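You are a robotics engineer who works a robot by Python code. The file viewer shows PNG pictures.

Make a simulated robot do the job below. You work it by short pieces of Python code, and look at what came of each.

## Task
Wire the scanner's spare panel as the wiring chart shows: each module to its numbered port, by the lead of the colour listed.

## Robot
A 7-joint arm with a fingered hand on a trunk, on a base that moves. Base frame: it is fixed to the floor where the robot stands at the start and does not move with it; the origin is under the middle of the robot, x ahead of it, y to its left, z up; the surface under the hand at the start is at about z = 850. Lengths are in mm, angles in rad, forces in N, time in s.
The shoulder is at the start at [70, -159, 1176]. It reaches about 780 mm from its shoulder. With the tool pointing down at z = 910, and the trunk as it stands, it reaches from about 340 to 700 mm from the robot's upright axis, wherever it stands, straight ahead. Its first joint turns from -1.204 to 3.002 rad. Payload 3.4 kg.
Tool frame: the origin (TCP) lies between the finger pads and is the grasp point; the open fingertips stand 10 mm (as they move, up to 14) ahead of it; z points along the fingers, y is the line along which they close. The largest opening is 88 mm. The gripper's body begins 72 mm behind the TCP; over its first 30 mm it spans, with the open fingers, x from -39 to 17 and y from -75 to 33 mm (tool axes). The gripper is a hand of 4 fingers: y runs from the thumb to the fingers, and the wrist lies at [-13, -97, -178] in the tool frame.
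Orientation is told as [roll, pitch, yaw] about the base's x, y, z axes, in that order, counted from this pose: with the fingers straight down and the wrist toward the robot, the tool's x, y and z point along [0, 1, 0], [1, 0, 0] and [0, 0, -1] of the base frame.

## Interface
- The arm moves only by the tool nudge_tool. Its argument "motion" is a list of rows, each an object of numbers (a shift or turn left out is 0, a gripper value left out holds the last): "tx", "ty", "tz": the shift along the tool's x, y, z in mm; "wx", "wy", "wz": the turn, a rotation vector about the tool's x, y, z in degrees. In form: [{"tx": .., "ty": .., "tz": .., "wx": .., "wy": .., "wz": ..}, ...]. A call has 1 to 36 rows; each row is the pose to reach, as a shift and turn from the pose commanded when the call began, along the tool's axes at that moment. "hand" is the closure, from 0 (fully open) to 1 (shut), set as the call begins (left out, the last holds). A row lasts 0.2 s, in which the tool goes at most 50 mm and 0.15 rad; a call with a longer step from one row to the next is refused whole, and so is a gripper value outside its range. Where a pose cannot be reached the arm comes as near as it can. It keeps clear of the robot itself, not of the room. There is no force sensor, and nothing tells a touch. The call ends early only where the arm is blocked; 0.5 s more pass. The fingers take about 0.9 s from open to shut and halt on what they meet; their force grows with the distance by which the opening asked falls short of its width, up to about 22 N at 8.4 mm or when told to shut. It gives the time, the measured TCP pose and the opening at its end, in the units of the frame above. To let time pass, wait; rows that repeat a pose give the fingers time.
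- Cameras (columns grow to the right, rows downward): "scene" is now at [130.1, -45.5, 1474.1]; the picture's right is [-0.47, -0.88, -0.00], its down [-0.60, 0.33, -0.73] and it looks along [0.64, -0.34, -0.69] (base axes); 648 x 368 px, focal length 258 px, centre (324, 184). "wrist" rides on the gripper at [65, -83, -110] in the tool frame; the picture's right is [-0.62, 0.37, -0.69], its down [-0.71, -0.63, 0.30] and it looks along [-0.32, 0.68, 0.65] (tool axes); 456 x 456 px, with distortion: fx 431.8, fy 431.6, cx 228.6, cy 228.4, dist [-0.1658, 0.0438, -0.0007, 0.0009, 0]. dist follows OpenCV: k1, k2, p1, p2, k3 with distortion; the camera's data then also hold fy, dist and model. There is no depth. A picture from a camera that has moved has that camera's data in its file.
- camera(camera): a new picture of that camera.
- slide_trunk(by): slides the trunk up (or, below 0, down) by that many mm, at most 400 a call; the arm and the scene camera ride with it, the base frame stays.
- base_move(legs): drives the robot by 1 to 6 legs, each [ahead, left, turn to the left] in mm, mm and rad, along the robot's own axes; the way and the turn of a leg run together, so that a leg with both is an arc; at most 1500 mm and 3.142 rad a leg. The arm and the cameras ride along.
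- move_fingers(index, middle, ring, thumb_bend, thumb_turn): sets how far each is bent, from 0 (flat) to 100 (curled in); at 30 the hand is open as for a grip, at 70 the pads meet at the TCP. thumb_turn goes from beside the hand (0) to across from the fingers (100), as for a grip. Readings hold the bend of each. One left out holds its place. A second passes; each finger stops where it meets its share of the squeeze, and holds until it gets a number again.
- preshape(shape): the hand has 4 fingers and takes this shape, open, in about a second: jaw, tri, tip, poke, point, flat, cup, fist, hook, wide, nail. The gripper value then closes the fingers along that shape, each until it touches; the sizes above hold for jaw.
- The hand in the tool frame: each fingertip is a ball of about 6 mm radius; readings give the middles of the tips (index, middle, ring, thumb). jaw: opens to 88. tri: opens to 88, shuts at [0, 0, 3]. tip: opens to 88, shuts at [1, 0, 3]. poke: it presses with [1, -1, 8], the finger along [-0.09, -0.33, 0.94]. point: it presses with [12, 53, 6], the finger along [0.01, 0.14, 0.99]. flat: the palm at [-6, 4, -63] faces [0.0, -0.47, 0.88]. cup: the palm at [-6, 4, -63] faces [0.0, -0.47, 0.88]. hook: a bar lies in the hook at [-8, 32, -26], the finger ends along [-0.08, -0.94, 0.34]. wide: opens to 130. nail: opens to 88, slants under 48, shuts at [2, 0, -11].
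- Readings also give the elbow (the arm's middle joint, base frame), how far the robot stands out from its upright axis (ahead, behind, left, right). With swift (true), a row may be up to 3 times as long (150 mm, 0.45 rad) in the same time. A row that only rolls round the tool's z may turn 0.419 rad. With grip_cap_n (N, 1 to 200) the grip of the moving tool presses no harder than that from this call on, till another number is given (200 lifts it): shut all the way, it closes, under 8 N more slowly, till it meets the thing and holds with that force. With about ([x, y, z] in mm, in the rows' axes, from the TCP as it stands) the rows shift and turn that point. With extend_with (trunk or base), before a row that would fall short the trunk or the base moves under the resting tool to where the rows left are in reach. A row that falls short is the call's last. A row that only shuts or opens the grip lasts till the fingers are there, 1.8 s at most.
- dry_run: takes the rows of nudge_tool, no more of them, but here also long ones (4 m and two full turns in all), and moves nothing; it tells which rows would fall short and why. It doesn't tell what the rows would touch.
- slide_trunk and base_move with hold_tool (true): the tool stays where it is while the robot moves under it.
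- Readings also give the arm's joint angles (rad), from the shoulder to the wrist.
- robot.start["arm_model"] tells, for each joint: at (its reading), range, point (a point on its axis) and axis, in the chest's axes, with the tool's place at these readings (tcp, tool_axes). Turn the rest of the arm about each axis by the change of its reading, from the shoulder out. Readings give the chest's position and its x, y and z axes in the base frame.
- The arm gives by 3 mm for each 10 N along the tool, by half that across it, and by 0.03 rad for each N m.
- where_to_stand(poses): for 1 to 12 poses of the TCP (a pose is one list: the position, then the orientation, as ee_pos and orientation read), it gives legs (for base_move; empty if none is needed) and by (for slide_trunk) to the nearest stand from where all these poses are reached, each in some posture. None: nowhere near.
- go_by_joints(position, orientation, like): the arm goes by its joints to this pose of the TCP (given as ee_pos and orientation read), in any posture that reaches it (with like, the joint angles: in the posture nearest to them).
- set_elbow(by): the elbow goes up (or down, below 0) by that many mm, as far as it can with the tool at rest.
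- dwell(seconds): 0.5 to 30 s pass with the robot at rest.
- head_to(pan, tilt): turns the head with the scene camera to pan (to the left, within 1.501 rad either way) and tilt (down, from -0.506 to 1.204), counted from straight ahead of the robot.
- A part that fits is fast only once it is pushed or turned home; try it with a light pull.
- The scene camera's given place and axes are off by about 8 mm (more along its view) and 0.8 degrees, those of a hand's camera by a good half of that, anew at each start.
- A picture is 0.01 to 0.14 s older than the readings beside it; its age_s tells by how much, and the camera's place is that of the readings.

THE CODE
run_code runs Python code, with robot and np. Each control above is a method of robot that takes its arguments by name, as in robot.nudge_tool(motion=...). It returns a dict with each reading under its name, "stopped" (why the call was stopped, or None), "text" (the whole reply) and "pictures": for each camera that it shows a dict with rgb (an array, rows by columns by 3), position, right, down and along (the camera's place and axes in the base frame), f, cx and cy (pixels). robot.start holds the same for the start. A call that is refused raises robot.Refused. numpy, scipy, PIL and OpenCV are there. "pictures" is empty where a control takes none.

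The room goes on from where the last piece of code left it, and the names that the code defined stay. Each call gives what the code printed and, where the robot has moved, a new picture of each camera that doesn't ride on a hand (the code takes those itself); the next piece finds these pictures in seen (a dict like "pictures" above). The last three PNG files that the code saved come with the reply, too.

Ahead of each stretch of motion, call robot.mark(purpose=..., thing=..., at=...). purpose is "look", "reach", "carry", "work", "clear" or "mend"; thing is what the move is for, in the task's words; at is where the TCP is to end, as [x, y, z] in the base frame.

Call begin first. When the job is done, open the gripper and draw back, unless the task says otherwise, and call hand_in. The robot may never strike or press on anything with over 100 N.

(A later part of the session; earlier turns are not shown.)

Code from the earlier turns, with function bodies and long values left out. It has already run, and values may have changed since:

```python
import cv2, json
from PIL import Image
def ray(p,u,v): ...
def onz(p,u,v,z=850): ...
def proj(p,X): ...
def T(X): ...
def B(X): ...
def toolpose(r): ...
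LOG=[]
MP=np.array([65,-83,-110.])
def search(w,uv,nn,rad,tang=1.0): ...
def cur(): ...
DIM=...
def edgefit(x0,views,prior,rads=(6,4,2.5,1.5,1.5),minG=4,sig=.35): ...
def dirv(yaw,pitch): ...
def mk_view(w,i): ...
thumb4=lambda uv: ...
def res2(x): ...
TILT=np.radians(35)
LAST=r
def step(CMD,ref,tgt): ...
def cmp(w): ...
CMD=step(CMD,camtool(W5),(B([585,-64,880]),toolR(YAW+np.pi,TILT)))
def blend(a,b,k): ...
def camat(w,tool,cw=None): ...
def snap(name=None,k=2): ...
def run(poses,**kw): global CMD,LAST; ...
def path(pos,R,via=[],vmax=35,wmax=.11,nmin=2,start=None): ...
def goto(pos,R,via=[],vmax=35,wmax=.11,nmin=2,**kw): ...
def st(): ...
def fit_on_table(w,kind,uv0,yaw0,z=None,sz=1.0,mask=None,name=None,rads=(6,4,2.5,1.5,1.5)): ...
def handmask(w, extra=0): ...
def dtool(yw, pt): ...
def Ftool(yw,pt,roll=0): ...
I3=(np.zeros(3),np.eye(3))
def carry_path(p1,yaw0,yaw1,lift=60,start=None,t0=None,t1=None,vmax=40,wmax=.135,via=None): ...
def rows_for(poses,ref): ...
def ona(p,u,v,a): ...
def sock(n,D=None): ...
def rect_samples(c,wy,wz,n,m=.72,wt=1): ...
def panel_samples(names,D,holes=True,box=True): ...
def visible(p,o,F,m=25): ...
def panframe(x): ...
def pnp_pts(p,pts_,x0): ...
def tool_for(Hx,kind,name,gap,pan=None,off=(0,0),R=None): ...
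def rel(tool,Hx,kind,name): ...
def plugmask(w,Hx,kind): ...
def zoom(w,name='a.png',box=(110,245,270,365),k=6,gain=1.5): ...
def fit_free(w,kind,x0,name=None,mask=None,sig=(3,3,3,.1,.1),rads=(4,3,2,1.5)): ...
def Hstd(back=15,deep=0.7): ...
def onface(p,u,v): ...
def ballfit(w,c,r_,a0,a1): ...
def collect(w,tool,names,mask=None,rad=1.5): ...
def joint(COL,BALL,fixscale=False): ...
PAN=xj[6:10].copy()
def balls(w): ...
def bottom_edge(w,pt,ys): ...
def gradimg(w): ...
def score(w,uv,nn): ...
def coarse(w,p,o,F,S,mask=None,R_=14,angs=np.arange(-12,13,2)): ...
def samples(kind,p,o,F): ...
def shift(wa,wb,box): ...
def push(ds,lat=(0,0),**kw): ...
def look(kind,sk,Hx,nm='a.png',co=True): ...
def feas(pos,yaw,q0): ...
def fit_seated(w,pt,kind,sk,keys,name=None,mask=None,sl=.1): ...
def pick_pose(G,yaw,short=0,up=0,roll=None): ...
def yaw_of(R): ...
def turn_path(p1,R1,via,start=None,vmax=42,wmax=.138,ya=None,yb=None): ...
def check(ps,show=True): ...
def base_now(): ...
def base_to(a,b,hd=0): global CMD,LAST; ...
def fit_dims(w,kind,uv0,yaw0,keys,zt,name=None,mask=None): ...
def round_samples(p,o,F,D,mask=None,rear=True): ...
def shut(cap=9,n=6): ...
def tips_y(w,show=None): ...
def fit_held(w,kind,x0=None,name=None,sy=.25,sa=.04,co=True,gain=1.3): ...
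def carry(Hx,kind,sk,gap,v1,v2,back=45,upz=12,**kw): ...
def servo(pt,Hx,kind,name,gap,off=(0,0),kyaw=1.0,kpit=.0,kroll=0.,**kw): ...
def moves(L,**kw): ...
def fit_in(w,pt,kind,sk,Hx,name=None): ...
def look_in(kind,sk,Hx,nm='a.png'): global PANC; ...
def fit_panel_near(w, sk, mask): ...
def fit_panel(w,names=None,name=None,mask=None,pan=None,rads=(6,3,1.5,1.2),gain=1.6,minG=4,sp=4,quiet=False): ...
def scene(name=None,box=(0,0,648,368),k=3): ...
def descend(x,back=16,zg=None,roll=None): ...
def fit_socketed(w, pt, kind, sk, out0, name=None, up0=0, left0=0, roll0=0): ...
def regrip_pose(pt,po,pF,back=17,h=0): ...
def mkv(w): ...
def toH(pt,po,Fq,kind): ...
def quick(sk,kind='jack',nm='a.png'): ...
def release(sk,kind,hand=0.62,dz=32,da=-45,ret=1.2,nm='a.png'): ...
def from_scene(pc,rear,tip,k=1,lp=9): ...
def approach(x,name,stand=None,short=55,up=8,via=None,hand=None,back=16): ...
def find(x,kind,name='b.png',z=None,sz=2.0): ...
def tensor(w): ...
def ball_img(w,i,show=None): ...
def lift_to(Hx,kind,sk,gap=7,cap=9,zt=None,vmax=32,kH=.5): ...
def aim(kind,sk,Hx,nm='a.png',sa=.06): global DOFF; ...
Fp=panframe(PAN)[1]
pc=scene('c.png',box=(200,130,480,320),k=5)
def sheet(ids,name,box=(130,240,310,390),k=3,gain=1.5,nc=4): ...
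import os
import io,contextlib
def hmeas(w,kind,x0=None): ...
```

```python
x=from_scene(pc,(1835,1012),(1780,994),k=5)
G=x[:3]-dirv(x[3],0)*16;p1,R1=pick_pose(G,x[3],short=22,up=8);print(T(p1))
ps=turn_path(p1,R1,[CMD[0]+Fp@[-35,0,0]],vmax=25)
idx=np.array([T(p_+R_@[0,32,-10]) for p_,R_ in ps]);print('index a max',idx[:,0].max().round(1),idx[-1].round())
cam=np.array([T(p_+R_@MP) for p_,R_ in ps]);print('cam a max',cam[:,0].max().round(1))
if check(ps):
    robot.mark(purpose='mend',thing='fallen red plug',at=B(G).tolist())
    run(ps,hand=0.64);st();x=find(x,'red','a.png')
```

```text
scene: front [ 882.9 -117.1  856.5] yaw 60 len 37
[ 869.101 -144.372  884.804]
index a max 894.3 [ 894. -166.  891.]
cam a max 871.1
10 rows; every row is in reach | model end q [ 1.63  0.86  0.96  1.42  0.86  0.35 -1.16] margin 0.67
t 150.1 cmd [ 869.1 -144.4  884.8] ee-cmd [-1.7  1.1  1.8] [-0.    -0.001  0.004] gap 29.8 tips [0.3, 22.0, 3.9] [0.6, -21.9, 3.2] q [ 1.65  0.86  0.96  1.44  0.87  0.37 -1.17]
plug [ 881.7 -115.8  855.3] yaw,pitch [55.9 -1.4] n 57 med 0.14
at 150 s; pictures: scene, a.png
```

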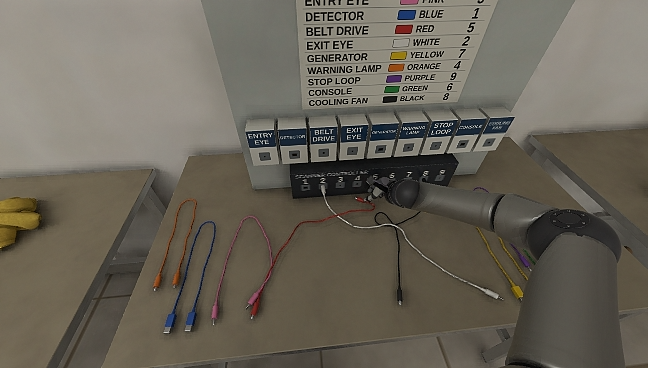

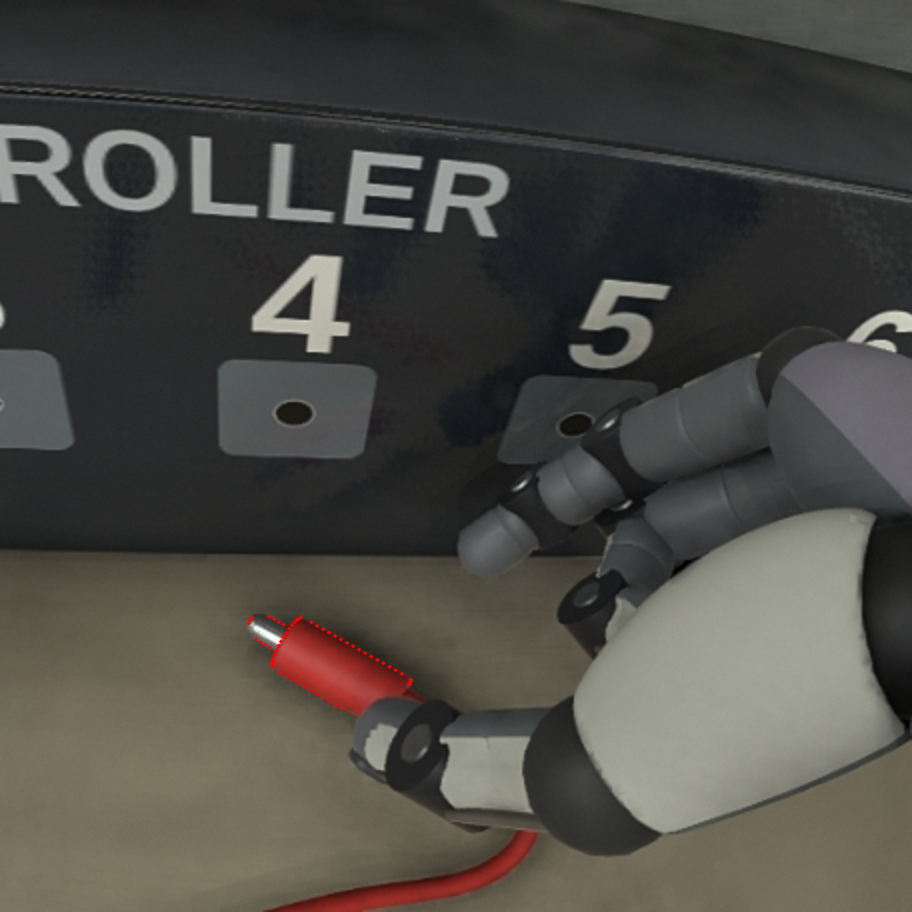

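```python
xx=x.copy();xx[:3]=T(onz(camat(LOG[-1],LOG[-1]['tool']),*proj(camat(LOG[-1],LOG[-1]['tool']),B(x[:3]))[0],856.3));print(xx)
G=xx[:3]-dirv(xx[3],0)*16;G[2]=855.0;p1,R1=pick_pose(G,xx[3]-np.radians(2))
goto(p1,R1,via=[p1+[0,0,16]],vmax=12,wmax=.1,hand=0.70);st()
w=snap();zoom(w,'a.png',box=(120,220,320,390),k=4)
```

```text
[ 881.158 -115.792  856.3      0.975   -0.025]
t 151.4 cmd [ 871.7 -131.   857.3] ee-cmd [-1.9  0.4  3.2] [ 0.005 -0.002 -0.002] gap 27.9 tips [1.2, 18.8, 3.5] [0.7, -20.0, 1.7] q [ 1.52  0.82  1.07  1.43  0.65  0.49 -0.93]
at 151 s; pictures: scene, a.png
```

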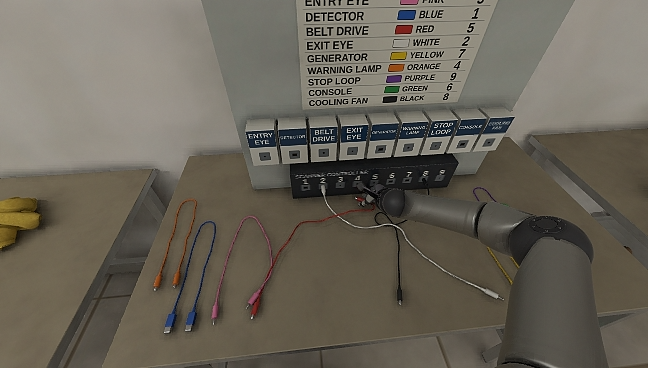

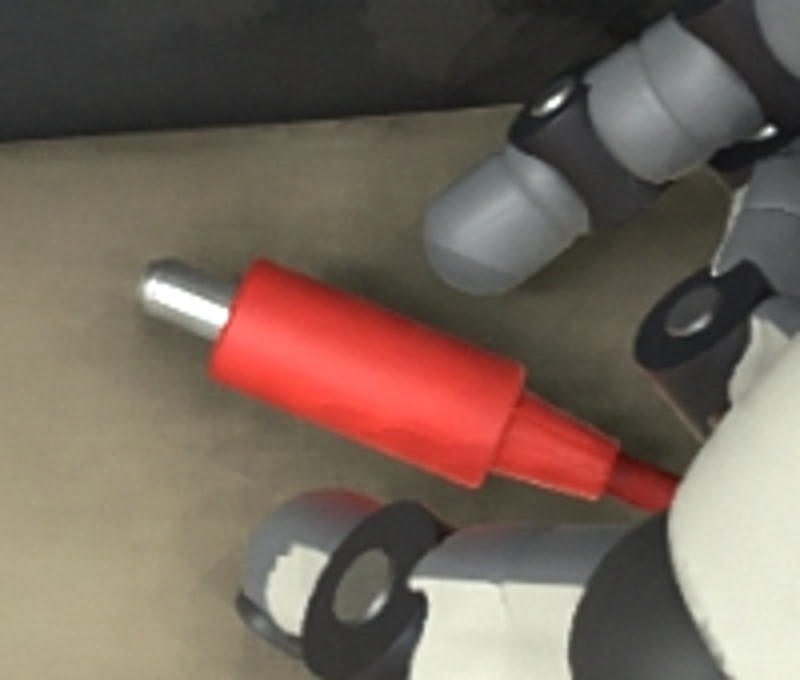

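```python
def hm(kind,x0=None,nm=None):
    w=snap();x,uI,uT,e,a,b=hmeas(w,kind,x0)
    print('uI %.2f uT %.2f SUM %.2f diff %.2f'%(uI,uT,uI+uT,uI-uT),'mid',e.round(1),'ang',np.degrees([x[3],x[4]-TILT,*x[5:]]).round(1),'I',a.round(1),'T',b.round(1))
    if nm:zoom(w,nm,k=5)
    return x
print(tips_y(LOG[-2]),tips_y(LOG[-1]))
shut(12,5);H=hm('red',nm='a.png')
```

```text
[array([ 0.241, 20.84 ,  3.278]), array([ -0.414, -23.533,   1.57 ])] [array([ 0.382, 19.112,  3.377]), array([ -0.47 , -21.153,   1.531])]
t 153.8 cmd [ 871.7 -131.   857.3] ee-cmd [-2.1  0.2  2.8] [ 0.005 -0.002 -0.002] gap 7.7 tips [1.4, 7.9, 2.3] [-0.5, -10.6, 2.0] q [ 1.52  0.82  1.07  1.43  0.65  0.49 -0.93]
uI 9.31 uT -6.66 SUM 2.64 diff 15.97 mid [-17.5  -0.3   2. ] ang [-1.1  4. ] I [0.7 9.3 3.6] T [ -0.1 -10.2   1.8]
at 154 s; pictures: scene, a.png
```

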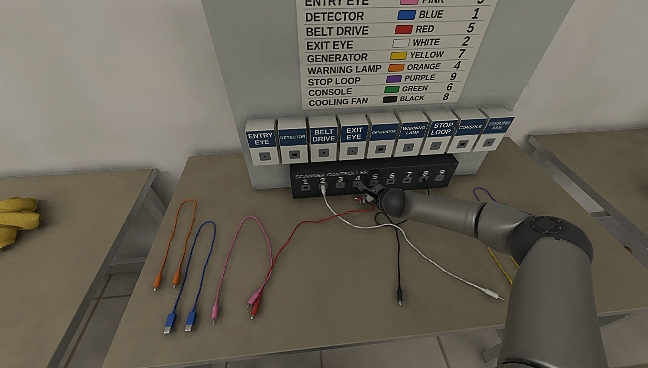

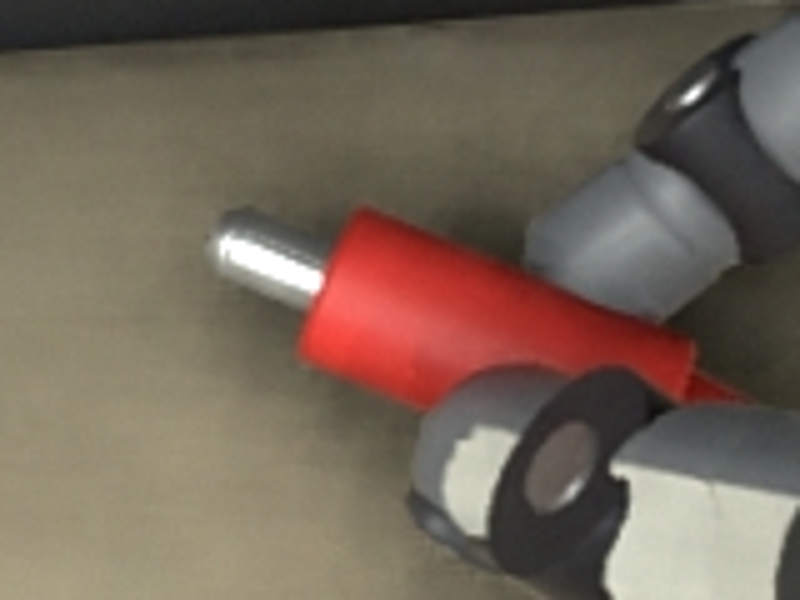

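```python
run([CMD]*3,grip_cap_n=3);st();H=hm('red',H,nm='a.png')
```

```text
t 155.0 cmd [ 871.7 -131.   857.3] ee-cmd [-1.   0.2  2.6] [ 0.005 -0.002 -0.002] gap 6.8 tips [1.4, 8.5, 3.0] [0.5, -11.1, 2.3] q [ 1.52  0.82  1.07  1.43  0.65  0.49 -0.93]
uI 9.35 uT -7.37 SUM 1.98 diff 16.72 mid [-17.5  -0.3   1.3] ang [-0.7  4.5] I [0.9 9.1 3.8] T [  0.2 -11.3   2. ]
at 155 s; pictures: scene, a.png
```

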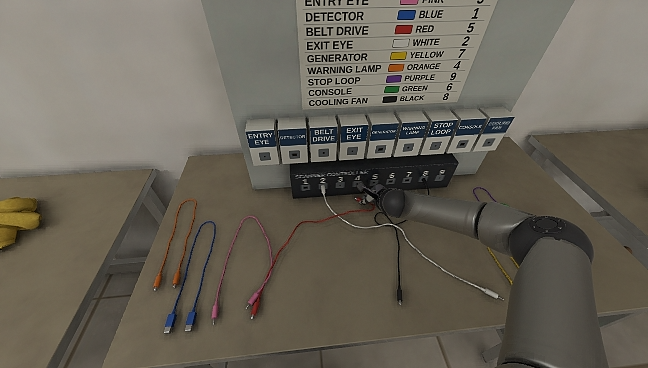

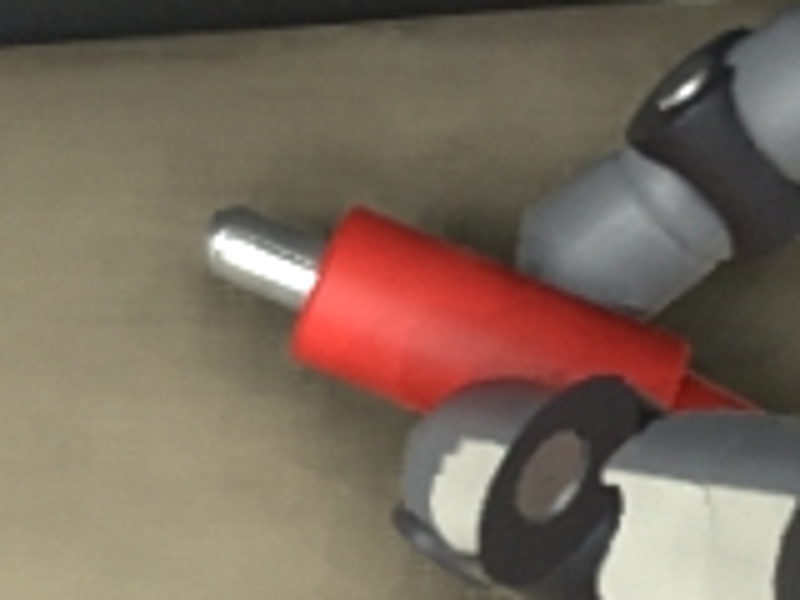

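```python
G2=G.copy();G2[2]=853.8;p1,R1=pick_pose(G2,xx[3]-np.radians(2),roll=.10)
run([(p1,R1)]*2);st();H=hm('red',H,nm='a.png')
```

```text
t 156.0 cmd [ 871.8 -131.1  856.1] ee-cmd [-0.6  0.2  4.1] [ 0.003 -0.006 -0.005] gap 6.9 tips [0.7, 8.7, 3.4] [1.7, -10.6, 3.1] q [ 1.55  0.8   1.03  1.4   0.77  0.46 -0.99]
uI 9.75 uT -7.39 SUM 2.35 diff 17.14 mid [-17.4  -0.3   1.7] ang [-0.4  4.3] I [1.  9.5 3.8] T [  0.4 -11.4   2.1]
at 156 s; pictures: scene, a.png
```

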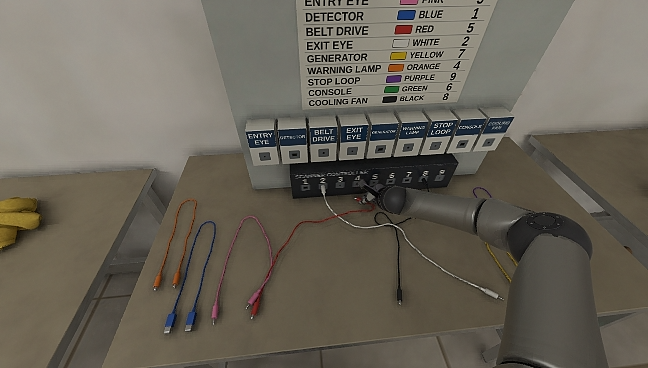

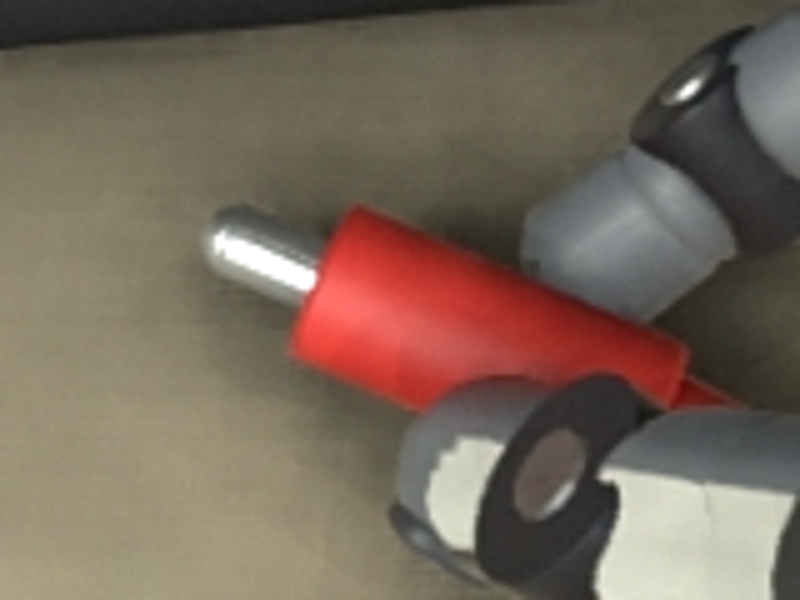

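```python
run([CMD]*5,grip_cap_n=9);st();H=hm('red',H,nm='a.png')
```

```text
t 157.0 cmd [ 871.8 -131.1  856.1] ee-cmd [-0.1 -0.8  4.3] [ 0.003 -0.006 -0.005] gap 4.7 tips [0.9, 7.8, 3.4] [1.7, -10.1, 1.8] q [ 1.55  0.8   1.03  1.4   0.78  0.46 -1.  ]
uI 8.38 uT -6.10 SUM 2.28 diff 14.47 mid [-17.4  -0.1   1.9] ang [-0.4  4.1] I [0.8 7.8 3.7] T [  0.3 -10.    2.1]
at 157 s; pictures: scene, a.png
```

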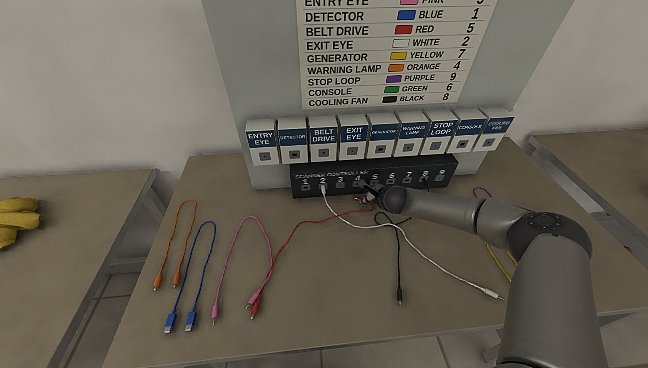

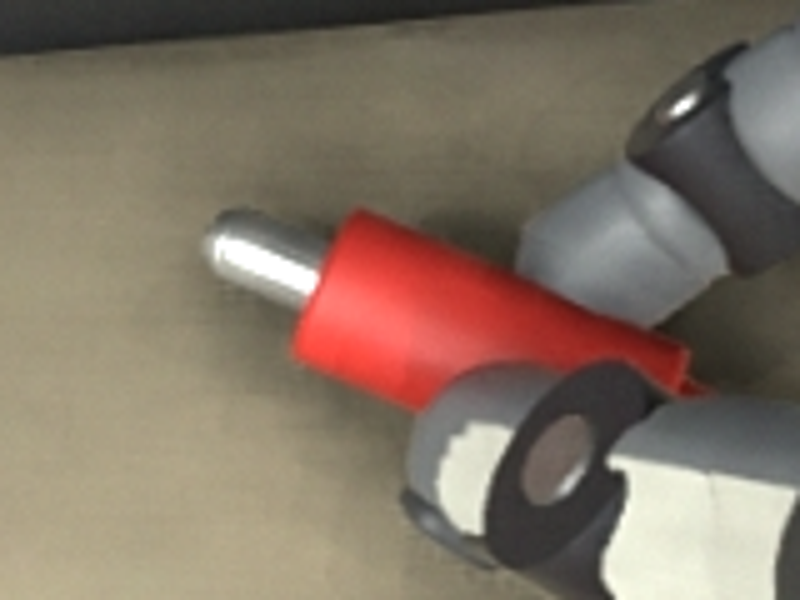

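```python
robot.mark(purpose='carry',thing='red plug to port 5',at=tool_for(H,'red','p5',7)[0].tolist())
c0=CMD[0].copy();run([(c0+[0,0,3],CMD[1]),(c0+[0,0,7],CMD[1]),(c0+[0,0,12],CMD[1])]);st();H=hm('red',H,nm='a.png')
```

```text
t 158.2 cmd [ 871.8 -131.1  868.1] ee-cmd [-1.7  0.2  0.8] [ 0.001  0.002 -0.004] gap 6.2 tips [1.0, 9.0, 4.3] [-0.4, -10.0, 1.6] q [ 1.58  0.81  1.02  1.43  0.81  0.48 -1.02]
uI 9.43 uT -6.76 SUM 2.68 diff 16.19 mid [-17.4  -0.3   2.1] ang [-1.7  3.8] I [0.8 8.7 3.7] T [ -0.1 -11.    1.8]
at 158 s; pictures: scene, a.png
```

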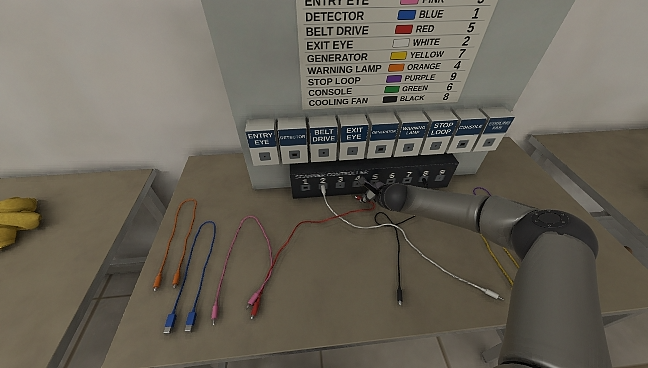

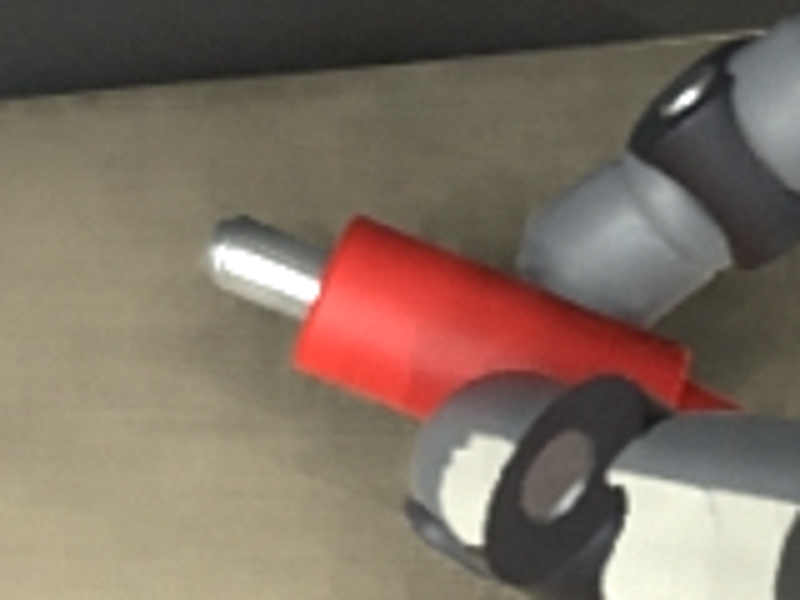

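```python
Hm=H.copy();Hm[3]*=.7;Hm[4]=TILT+.02
p1,R1=tool_for(Hm,'red','p5',6);c0=CMD[0].copy()
ps=turn_path(p1,R1,[c0+Fp@[-10,0,22],p1+Fp@[-30,0,2],p1+Fp@[-12,0,0]],vmax=20,wmax=.10)
if check(ps):
    run(ps);st()
    H=hm('red',H);H,pt,e=aim('red','p5',H);zoom(LOG[-1],'b.png',k=5)
```

```text
12 rows; every row is in reach | model end q [ 1.53  0.61  1.19  1.38  0.74  1.41 -0.3 ] margin 0.6
t 161.0 cmd [ 871.4 -169.3  906. ] ee-cmd [-0.5  1.1  0.6] [-0.001  0.001  0.001] gap 7.5 tips [1.0, 9.0, 4.3] [1.4, -10.1, 2.3] q [ 1.54  0.61  1.19  1.39  0.75  1.42 -0.3 ]
uI 9.65 uT -6.69 SUM 2.96 diff 16.35 mid [-17.7   0.2   3.1] ang [-2.1 -1. ] I [0.9 9.1 3.8] T [  0.3 -10.8   2.1]
held [13.6  -1.41 15.27] yaw,pitch(,roll) [-2.4 -1.2] mid in plug [-17.7   0.2   3. ] span 19.9 n 44 med 0.13
panel p4 p9 tool corr [-0.42  0.14  0.62] [-0.003  0.002  0.002] sd [0.05 0.06 0.17] n,med (241, 0.09)
tip rel socket (in,left,up) [-5.83  0.29  1.7 ] axis left,up deg [1.4 2.2] roll -0.3
at 161 s; pictures: scene, a.png, b.png
```

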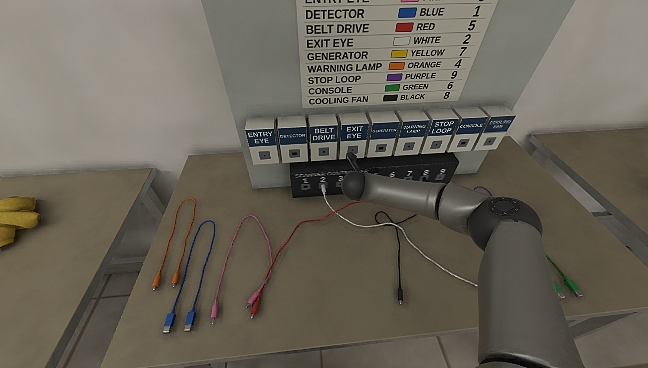

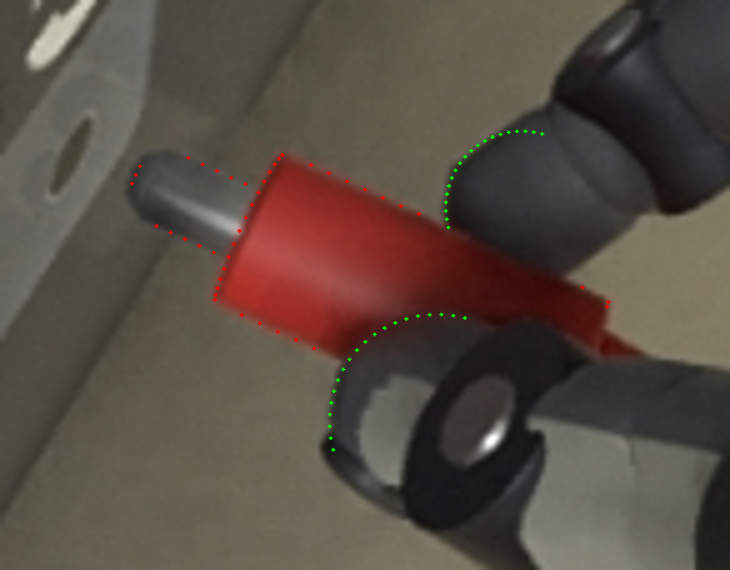

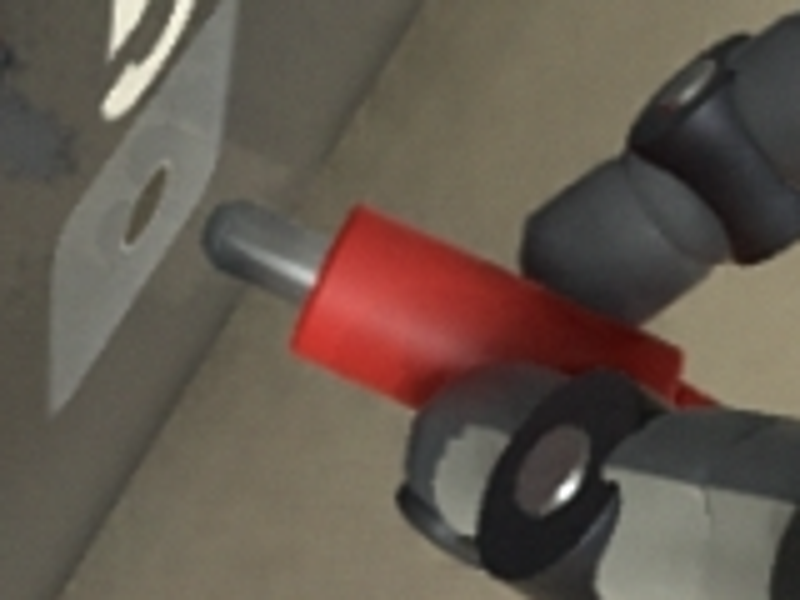

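```python
robot.mark(purpose='work',thing='red plug into port 5',at=tool_for(H,'red','p5',-9.1)[0].tolist())
servo(pt,H,'red','p5',0.3,vmax=4,nmin=2);st()
H,pt,e=look('red','p5',H)
```

```text
t 162.0 cmd [ 876.9 -168.9  904.3] ee-cmd [-1.2  1.   0.6] [-0.    -0.002  0.002] gap 7.5 tips [1.0, 9.0, 4.3] [1.4, -10.1, 2.3] q [ 1.53  0.58  1.2   1.35  0.76  1.42 -0.3 ]
held [13.52 -1.34 15.4 ] yaw,pitch(,roll) [-2.3 -0.9] mid in plug [-17.7   0.2   3.1] span 19.9 n 44 med 0.13
panel p4 p9 tool corr [-0.84  0.52  0.18] [-0.001 -0.001 -0.001] sd [0.07 0.14 0.27] n,med (233, 0.09)
tip rel socket (in,left,up) [-0.96  0.2  -0.49] axis left,up deg [-0.2  2.2] roll -0.1
at 162 s; pictures: scene, a.png
```

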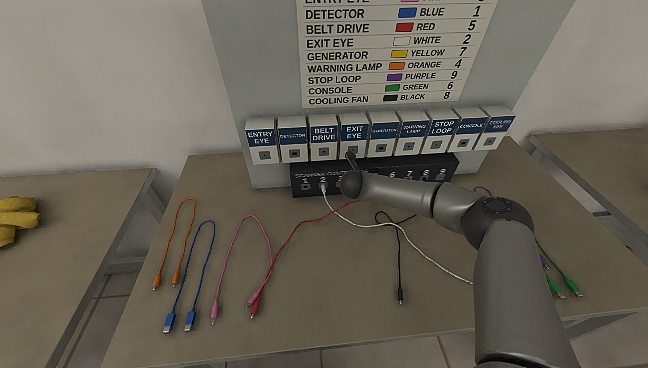

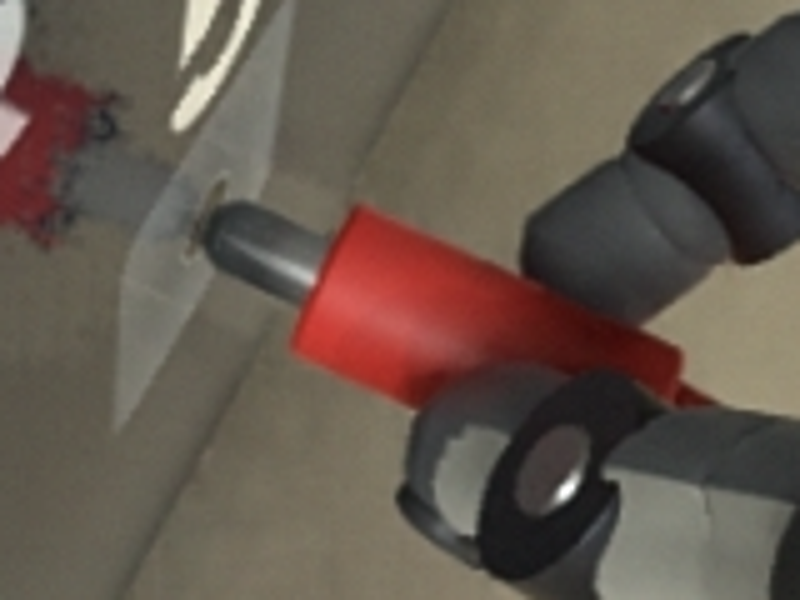

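```python
moves([(1.7,-.2,.4),(3.5,-.2,.4)]);st()
H2=hm('red',H)
H,out,axs,g,pt=look_in('red','p5',H)
```

```text
t 162.7 cmd [ 880.4 -169.1  904.7] ee-cmd [-2.8  0.8  2.6] [ 0.001 -0.001 -0.001] gap 5.8 tips [1.0, 9.0, 4.3] [0.1, -9.8, 2.5] q [ 1.53  0.57  1.2   1.32  0.76  1.42 -0.3 ]
uI 9.79 uT -6.09 SUM 3.70 diff 15.88 mid [-17.1   0.1   3.6] ang [-2.3  2.8] I [0.9 9.1 3.8] T [ -0.1 -10.2   1.8]
hand vs cmd [-2.3  0.2  1.2] n (227, 0.16)
IN: out 8.4 (depth 0.7) hole off [0.05 0.16] axis left,up [1.3 0.9] roll -0.0 mid in plug [-17.1  -0.1   3.4] mid vs hole axis [-0.7  2.8] span 19.3 n 43 med 0.13
at 163 s; pictures: scene, a.png
```

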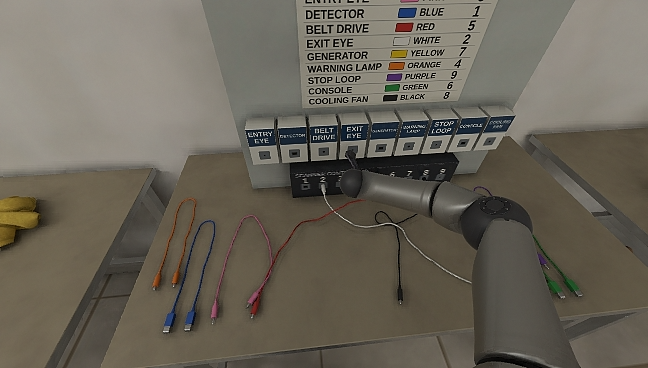

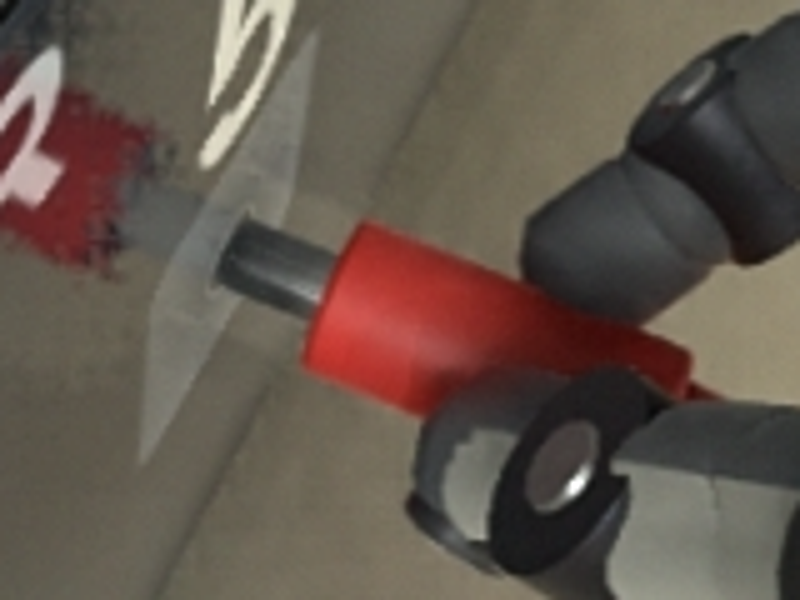

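```python
def quiet(f,*a,**k):
    with contextlib.redirect_stdout(io.StringIO()): return f(*a,**k)
o,Fp=panframe(PAN)
def axis_at_face(pt,Hx,kind,sk):
    Ft=Ftool(*Hx[3:]);d=Fp.T@pt[1]@Ft[:,0];fr=Fp.T@(pt[0]+pt[1]@Hx[:3]-o)-sock(sk)
    tip=fr+d*DIM[kind]['lp'];at=fr+d*(-fr[0]/d[0]) if tip[0]>0 else tip
    c=Fp.T@(camat(LOG[-1],pt)['position']-o)-sock(sk);v=c[1:]/np.linalg.norm(c[1:]);u=np.array([-v[1],v[0]])
    return tip[0],at[1:]@v,at[1:]@u,np.degrees(d[1:]),c
n=len(LOG)
for ids,k,sk in (([10,11],'barrel','p8'),([23,24,25,26,27,28,29],'barrel','p8'),([34,35,36],'jack','p2'),([41,42,43],'jack','p2'),([47,48,49,51,53,54,55],'jack','p2'),([69,70],'red','p5'),([n-4,n-3,n-2,n-1],'red','p5')):
    x=None
    for i in ids:
        w=LOG[i];x=quiet(fit_held,w,k,x,co=True)
        pt_=quiet(fit_panel_near,w,sk,plugmask(w,x,k))
        dp,av,au,dd,c=axis_at_face(pt_,x,k,sk)
        print(i,w['r']['t'],'depth %.1f view %.2f perp %.2f'%(dp,av,au),'ang',dd.round(1),'cam',c.round(0),'hand-cmd',(Fp.T@(pt_[0]-w['cmd'][0])).round(1),w['pn'])
    print()
```

```text
10 30.1 depth -15.0 view -2.94 perp 0.50 ang [0.3 0.1] cam [-41.  81. 132.] hand-cmd [ 0.7 -0.6 -0.3] (118, 0.07)
11 32.8 depth -2.0 view -1.34 perp -0.87 ang [0.  1.5] cam [-29.  83. 132.] hand-cmd [ 0.3  0.3 -1.1] (115, 0.07)

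23 50.9 depth -4.9 view 1.68 perp 0.28 ang [-0.1  0.4] cam [-36.  83. 132.] hand-cmd [0.3 0.7 0.5] (116, 0.07)
24 52.1 depth -0.9 view 0.04 perp -0.39 ang [ 0.  -0.6] cam [-31.  82. 132.] hand-cmd [0.5 0.6 0.6] (106, 0.06)
25 53.3 depth 1.8 view -0.87 perp 0.02 ang [3.8 0.5] cam [-28.  80. 131.] hand-cmd [-1.  -0.6  0.1] (97, 0.07)
26 54.6 depth 3.3 view -0.70 perp -0.01 ang [2.3 0.7] cam [-25.  82. 132.] hand-cmd [-2.5 -0.6  1.2] (95, 0.08)
27 55.8 depth 4.3 view -0.68 perp -0.08 ang [4.2 4.6] cam [-22.  81. 131.] hand-cmd [-6.6 -1.3  1.6] (93, 0.1)
28 56.8 depth 8.8 view -0.01 perp -0.16 ang [0.4 3.2] cam [-19.  83. 132.] hand-cmd [-2.6 -0.9  0.9] (91, 0.11)
29 57.8 depth 9.0 view -0.67 perp -0.13 ang [-1.9  1.5] cam [-21.  83. 132.] hand-cmd [ 0.9 -0.7  0.8] (92, 0.11)

34 75.9 depth -9.2 view 2.26 perp -0.60 ang [2.9 8.1] cam [-47.  86. 131.] hand-cmd [-0.4  0.7 -0. ] (358, 0.08)
35 77.4 depth -1.6 view 0.02 perp 0.36 ang [0.6 8.2] cam [-36.  86. 130.] hand-cmd [-0.7  0.4  0.4] (359, 0.13)
36 78.8 depth 1.9 view 3.63 perp 0.29 ang [ 3.6 10.8] cam [-31.  86. 132.] hand-cmd [-1.8  0.8 -0.3] (343, 0.16)

41 89.8 depth -6.1 view 1.12 perp -2.23 ang [3.4 1.6] cam [-43.  84. 132.] hand-cmd [0.1 0.5 0.2] (360, 0.1)
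42 90.9 depth -1.2 view 0.31 perp 0.83 ang [0.  2.5] cam [-34.  84. 133.] hand-cmd [-0.1 -0.   0.2] (345, 0.1)
43 92.1 depth 2.8 view -0.59 perp 0.02 ang [-1.6 -1.3] cam [-30.  85. 133.] hand-cmd [-0.8 -0.1  0.2] (337, 0.17)

47 97.6 depth 5.6 view -1.07 perp -0.28 ang [-1.1  4.5] cam [-28.  86. 128.] hand-cmd [0.1 0.7 0.7] (338, 0.17)
48 98.7 depth 7.3 view -1.22 perp 0.26 ang [ 0.6 -0.2] cam [-25.  85. 130.] hand-cmd [-2.9 -0.5  0.2] (336, 0.18)
49 99.8 depth 9.0 view -1.46 perp 0.08 ang [-1.6 -2.4] cam [-22.  86. 131.] hand-cmd [-4.7 -0.8  0. ] (335, 0.18)
51 101.5 depth 9.9 view -1.39 perp -0.22 ang [-1.4 -3. ] cam [-21.  87. 131.] hand-cmd [-7.  -0.4  0.1] (329, 0.21)
53 103.5 depth 12.1 view -2.49 perp -0.51 ang [-2.5 -3.4] cam [-20.  87. 129.] hand-cmd [-4.3  0.5 -0.2] (331, 0.25)
54 104.2 depth 13.7 view -2.29 perp -0.64 ang [-0.5 -0.5] cam [-19.  86. 128.] hand-cmd [-4.2  0.4 -0.7] (332, 0.27)
55 105.4 depth 13.9 view -1.38 perp 0.11 ang [-0.3  0.9] cam [-19.  86. 130.] hand-cmd [-0.2  0.3  0.3] (334, 0.24)

69 143.9 depth -6.5 view -2.39 perp 0.36 ang [-2.  -1.5] cam [-32.  84. 132.] hand-cmd [-0.3  0.2 -0.6] (239, 0.07)
70 145.0 depth -1.4 view -0.60 perp 0.17 ang [-1.1 -2.4] cam [-29.  85. 134.] hand-cmd [-0.8  0.3 -0.2] (234, 0.16)

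81 161.0 depth -5.9 view 1.33 perp 0.67 ang [1.  1.8] cam [-39.  84. 134.] hand-cmd [-0.6  0.6  0.9] (246, 0.08)
82 162.0 depth -1.0 view -0.43 perp -0.43 ang [-0.3  2. ] cam [-33.  85. 132.] hand-cmd [-1.3  0.9  0.4] (234, 0.15)
83 162.7 depth 0.6 view -2.28 perp -0.07 ang [-0.9 -2.4] cam [-30.  84. 133.] hand-cmd [-2.3  0.3  1.3] (227, 0.16)
84 162.7 depth 0.6 view -2.56 perp -0.05 ang [-1.2 -2.9] cam [-30.  84. 133.] hand-cmd [-2.3  0.2  1.3] (228, 0.12)
at 163 s; pictures: none, as the robot has not moved
```

```python
VW=np.array([.54,.84]);UW=np.array([-.84,.54])
def mv(L,**kw):
    # (in, view, perp) offsets from CMD
    return moves([(a,*(VW*v+UW*u)) for a,v,u in L],**kw)
def status(kind,sk,Hx,nm='a.png'):
    w=snap();x,uI,uT,e,a,b=hmeas(w,kind,Hx);pt_=quiet(fit_panel_near,w,sk,plugmask(w,x,kind));dp,av,au,dd,c=axis_at_face(pt_,x,kind,sk)
    mid=Fp.T@(pt_[0]+pt_[1]@(a+b)/2-o)-sock(sk)
    print('t',LAST['t'],'depth %.1f view %.2f perp %.2f'%(dp,av,au),'ang',dd.round(1),'| SUM %.2f diff %.2f'%(uI+uT,uI-uT),'back %.1f'%-e[0],'| lag',(Fp.T@(pt_[0]-CMD[0])).round(1),'mid vs axis',mid[1:].round(1),'I',a.round(1),'T',b.round(1))
    if nm:zoom(w,nm,k=5)
    return x,pt_
mv([(-2,-.3,0),(-2,-1.2,0),(-.8,-1.3,0),(.5,-1.3,0)]);H,pt=status('red','p5',H)
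```

```text
t 164.1 depth 1.2 view -1.59 perp -0.12 ang [1.4 3.1] | SUM 4.16 diff 15.43 back 16.7 | lag [-1.9  0.3  1.1] mid vs axis [-1.1  1.5] I [0.8 8.7 3.6] T [ -0.1 -10.1   1.8]
at 164 s; pictures: scene, a.png
```

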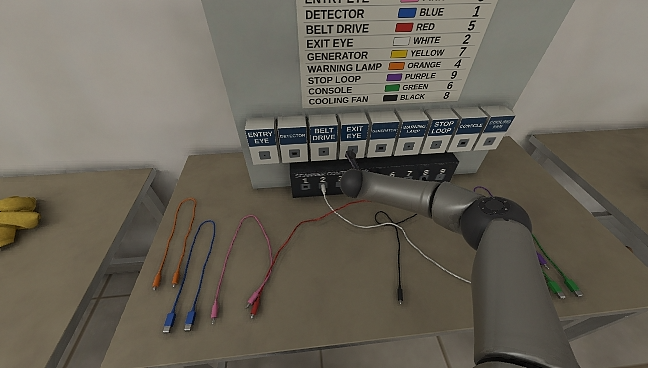

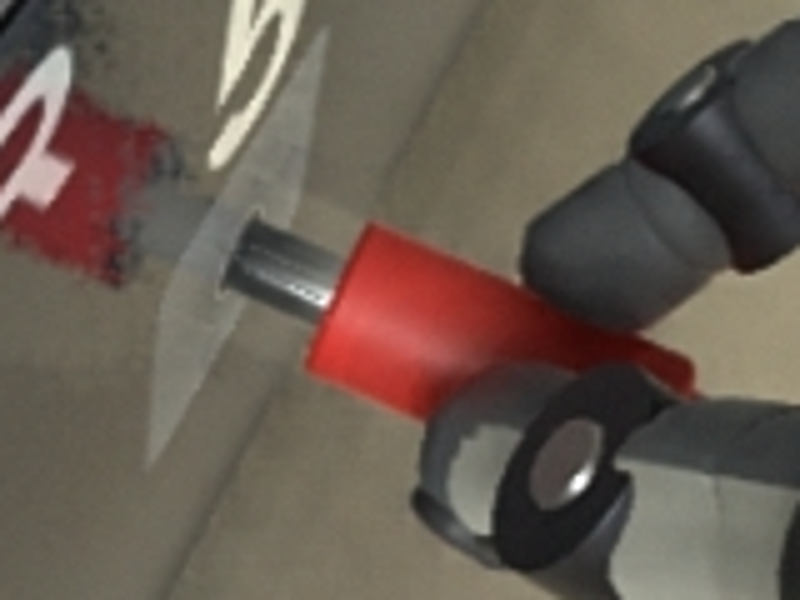

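```python
for ids,k,sk in (([24,25,26,27,28,29],'barrel','p8'),([42,43,47,48,49,51,53,54,55],'jack','p2'),([70,82,83,85],'red','p5')):
    x=None
    for i in ids:
        w=LOG[i];x,uI,uT,e,a,b=hmeas(w,k,x);pt_=quiet(fit_panel_near,w,sk,plugmask(w,x,k));dp,av,au,dd,c=axis_at_face(pt_,x,k,sk)
        mid=Fp.T@(pt_[0]+pt_[1]@(a+b)/2-o)-sock(sk)
        print(i,'depth %.1f'%dp,'mid',mid.round(2),'tan %.2f'%((uI+uT+1.1)/(.66*(uI-uT))),'SUM %.2f'%(uI+uT),'perp ang %.1f'%(dd@UW),'view ang %.1f'%(dd@VW),'lag',(Fp.T@(pt_[0]-w['cmd'][0])).round(1))
    print()
sheet([25,26,27,70,83,85],'a.png',box=(125,260,205,340),k=5,nc=3,gain=2.0)
```

```text
24 depth -0.9 mid [-25.77   0.46   1.05] tan 0.18 SUM 0.79 perp ang -0.4 view ang -0.5 lag [0.5 0.6 0.6]
25 depth 1.8 mid [-22.72  -1.95   0.73] tan 0.27 SUM 1.69 perp ang -3.0 view ang 2.4 lag [-1.  -0.6  0.1]
26 depth 3.3 mid [-20.6   -1.22   1.74] tan 0.40 SUM 2.81 perp ang -1.5 view ang 1.6 lag [-2.5 -0.6  1.2]
27 depth 4.3 mid [-18.44  -1.61   0.64] tan 0.40 SUM 2.80 perp ang -1.1 view ang 6.3 lag [-6.6 -1.3  1.6]
28 depth 8.8 mid [-14.66  -0.04   1.84] tan 0.43 SUM 3.01 perp ang 1.4 view ang 3.2 lag [-2.6 -0.9  0.9]
29 depth 9.0 mid [-15.27   0.06   1.71] tan 0.47 SUM 3.21 perp ang 2.4 view ang 0.2 lag [ 0.9 -0.7  0.8]

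42 depth -1.2 mid [-31.02  -0.43   2.75] tan 0.44 SUM 3.39 perp ang 1.3 view ang 0.5 lag [-0.1 -0.   0.2]
43 depth 2.8 mid [-26.83   0.5    3.51] tan 0.45 SUM 3.54 perp ang 0.7 view ang -2.1 lag [-0.8 -0.1  0.2]
47 depth 5.6 mid [-25.28   0.17  -2.01] tan 0.22 SUM 1.05 perp ang 3.3 view ang 3.4 lag [0.1 0.7 0.7]
48 depth 7.3 mid [-22.91  -0.99   0.64] tan 0.24 SUM 1.31 perp ang -0.7 view ang 0.6 lag [-2.9 -0.5  0.2]
49 depth 9.0 mid [-20.64  -0.21   1.11] tan 0.26 SUM 1.44 perp ang 0.1 view ang -2.8 lag [-4.7 -0.8  0. ]
51 depth 9.9 mid [-19.14   0.02   1.08] tan 0.24 SUM 1.27 perp ang -0.5 view ang -3.2 lag [-7.  -0.4  0.1]
53 depth 12.1 mid [-17.08  -0.31  -0.24] tan 0.26 SUM 1.41 perp ang 0.3 view ang -4.0 lag [-4.3  0.5 -0.2]
54 depth 13.7 mid [-15.44  -0.65  -0.96] tan 0.26 SUM 1.40 perp ang 0.2 view ang -0.5 lag [-4.2  0.4 -0.7]
55 depth 13.9 mid [-16.32  -0.96  -0.03] tan 0.30 SUM 1.73 perp ang 0.6 view ang 0.7 lag [-0.2  0.3  0.3]

70 depth -1.4 mid [-25.11   0.13   3.19] tan 0.37 SUM 2.58 perp ang -0.3 view ang -2.5 lag [-0.8  0.3 -0.2]
82 depth -1.0 mid [-27.82   0.53   1.59] tan 0.38 SUM 2.96 perp ang 1.4 view ang 1.0 lag [-1.3  0.9  0.4]
83 depth 0.6 mid [-25.54  -0.6    2.84] tan 0.46 SUM 3.70 perp ang -0.6 view ang -2.6 lag [-2.3  0.3  1.3]
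85 depth 1.1 mid [-24.78  -1.1    1.54] tan 0.52 SUM 4.16 perp ang 0.5 view ang 2.4 lag [-1.9  0.3  1.1]
at 164 s; pictures: a.png
```

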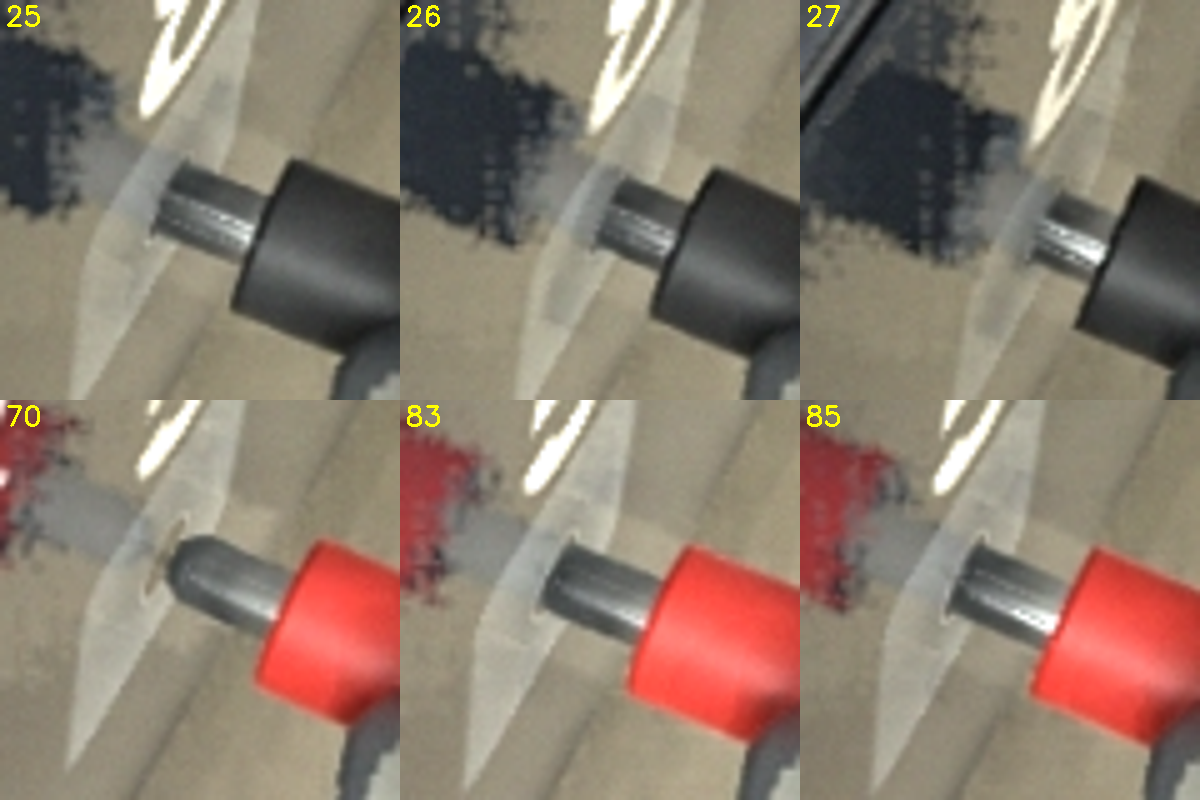

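```python
mv([(0,1.2,0),(0,1.6,.9),(0,1.0,-.9),(0,1.0,0)]);H,pt=status('red','p5',H)
```

```text
t 165.6 depth 6.6 view 0.45 perp -0.05 ang [ 1.2 10.1] | SUM 5.73 diff 5.71 back 20.0 | lag [-0.4  0.5  0.8] mid vs axis [0.1 2.1] I [1.  2.5 3.8] T [-0.1 -4.9  1.8]
at 166 s; pictures: scene, a.png
```

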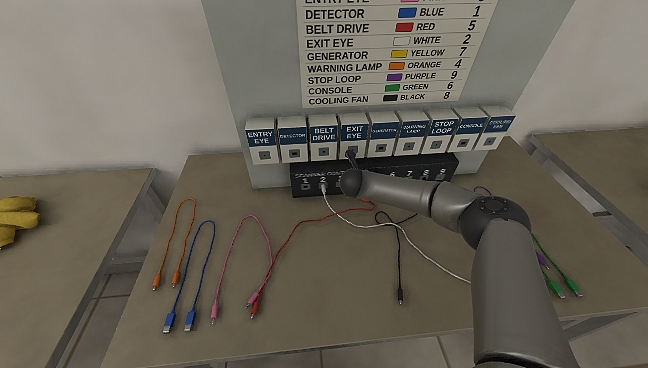

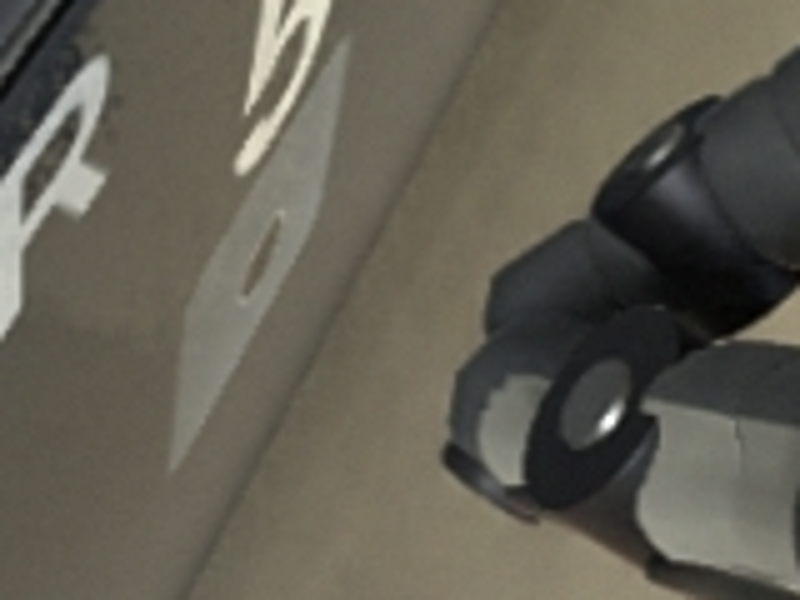

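```python
for i in range(70,len(LOG)): print(i,LOG[i]['r']['t'],end='; ')
print()
def bottom_edge(w,pt_,b0,b1):
    p=camat(w,pt_);bs=np.linspace(b0,b1,40);res=[]
    P=np.array([o+Fp@[0,b,-0.7] for b in bs]);uv=proj(p,P);t2=proj(p,P+Fp[:,1]*.1)-uv;t2/=np.linalg.norm(t2,axis=1)[:,None];nn=np.c_[-t2[:,1],t2[:,0]]
    d,g=search(w,uv,nn,4,tang=2.)
    ok=(g>4)&handmask(w,6)(uv)
    for q in (uv+nn*d[:,None])[ok]:
        oo,dd=ray(p,*q);X=oo+dd*((o-oo)@Fp[:,0])/(dd@Fp[:,0]);res.append(X[2])
    res=np.array(res);c=Fp.T@(p['position']-o)
    return len(res),np.median(res).round(2),np.percentile(res,[20,80]).round(2),c.round()
for i in (65,66,67,73,74,76,78,79,80):
    w=LOG[i]
    try:
        pt_=fit_panel(w,rads=(6,3,1.5,1.2),mask=handmask(w,5))
        print(i,w['r']['t'],bottom_edge(w,pt_,40,110))
    except Exception as ex: print(i,ex)
```

```text
70 145.0; 71 146.4; 72 146.4; 73 150.1; 74 151.4; 75 153.8; 76 155.0; 77 156.0; 78 157.0; 79 158.2; 80 161.0; 81 161.0; 82 162.0; 83 162.7; 84 162.7; 85 164.1; 86 165.6; 
panel p4 p7 tool corr [-0.23  1.21 -0.23] [-0.002 -0.002 -0.002] sd [0.08 0.08 0.12] n,med (104, 0.16)
65 135.0 (34, np.float64(853.59), array([853.51, 853.68]), array([-124.,   34.,  165.]))
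panel p3 p6 tool corr [0.73 1.61 1.67] [ 0.001 -0.002 -0.002] sd [0.09 0.04 0.09] n,med (110, 0.17)
66 138.5 (40, np.float64(850.41), array([850.16, 851.54]), array([-117.,   47.,  141.]))
panel p3 p6 tool corr [-0.07  0.95 -0.89] [-0.001 -0.001 -0.002] sd [0.09 0.05 0.09] n,med (106, 0.16)
67 139.9 (40, np.float64(850.3), array([849.97, 850.72]), array([-117.,   46.,  146.]))
panel p3 p6 tool corr [0.9  1.4  0.65] [ 0.001 -0.    -0.001] sd [0.09 0.06 0.11] n,med (80, 0.17)
73 150.1 (40, np.float64(853.54), array([853.47, 853.68]), array([-106.,   61.,  167.]))
panel p3 p6 tool corr [0.95 0.78 1.9 ] [ 0.002  0.    -0.002] sd [0.09 0.03 0.07] n,med (116, 0.16)
74 151.4 (39, np.float64(850.3), array([849.93, 851.34]), array([-99.,  81., 142.]))
panel p3 p6 tool corr [0.09 0.65 1.53] [ 0.002 -0.    -0.004] sd [0.09 0.04 0.08] n,med (117, 0.17)
76 155.0 (39, np.float64(850.32), array([850.12, 850.71]), array([-100.,   80.,  141.]))
panel p3 p6 tool corr [0.13 1.31 0.36] [ 0.002 -0.    -0.004] sd [0.14 0.08 0.11] n,med (57, 0.18)
78 157.0 (40, np.float64(851.0), array([850.91, 851.09]), array([-94.,  77., 143.]))
panel p3 p6 tool corr [0.25 1.21 0.03] [-0.002  0.002 -0.003] sd [0.07 0.03 0.08] n,med (117, 0.19)
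79 158.2 (40, np.float64(853.62), array([853.56, 853.66]), array([-94.,  78., 153.]))
panel p4 p9 tool corr [-0.41  0.14  0.58] [-0.003  0.002  0.002] sd [0.05 0.06 0.17] n,med (241, 0.09)
80 161.0 (7, np.float64(854.48), array([854.35, 854.52]), array([-39.,  84., 183.]))
at 166 s; pictures: none, as the robot has not moved
```

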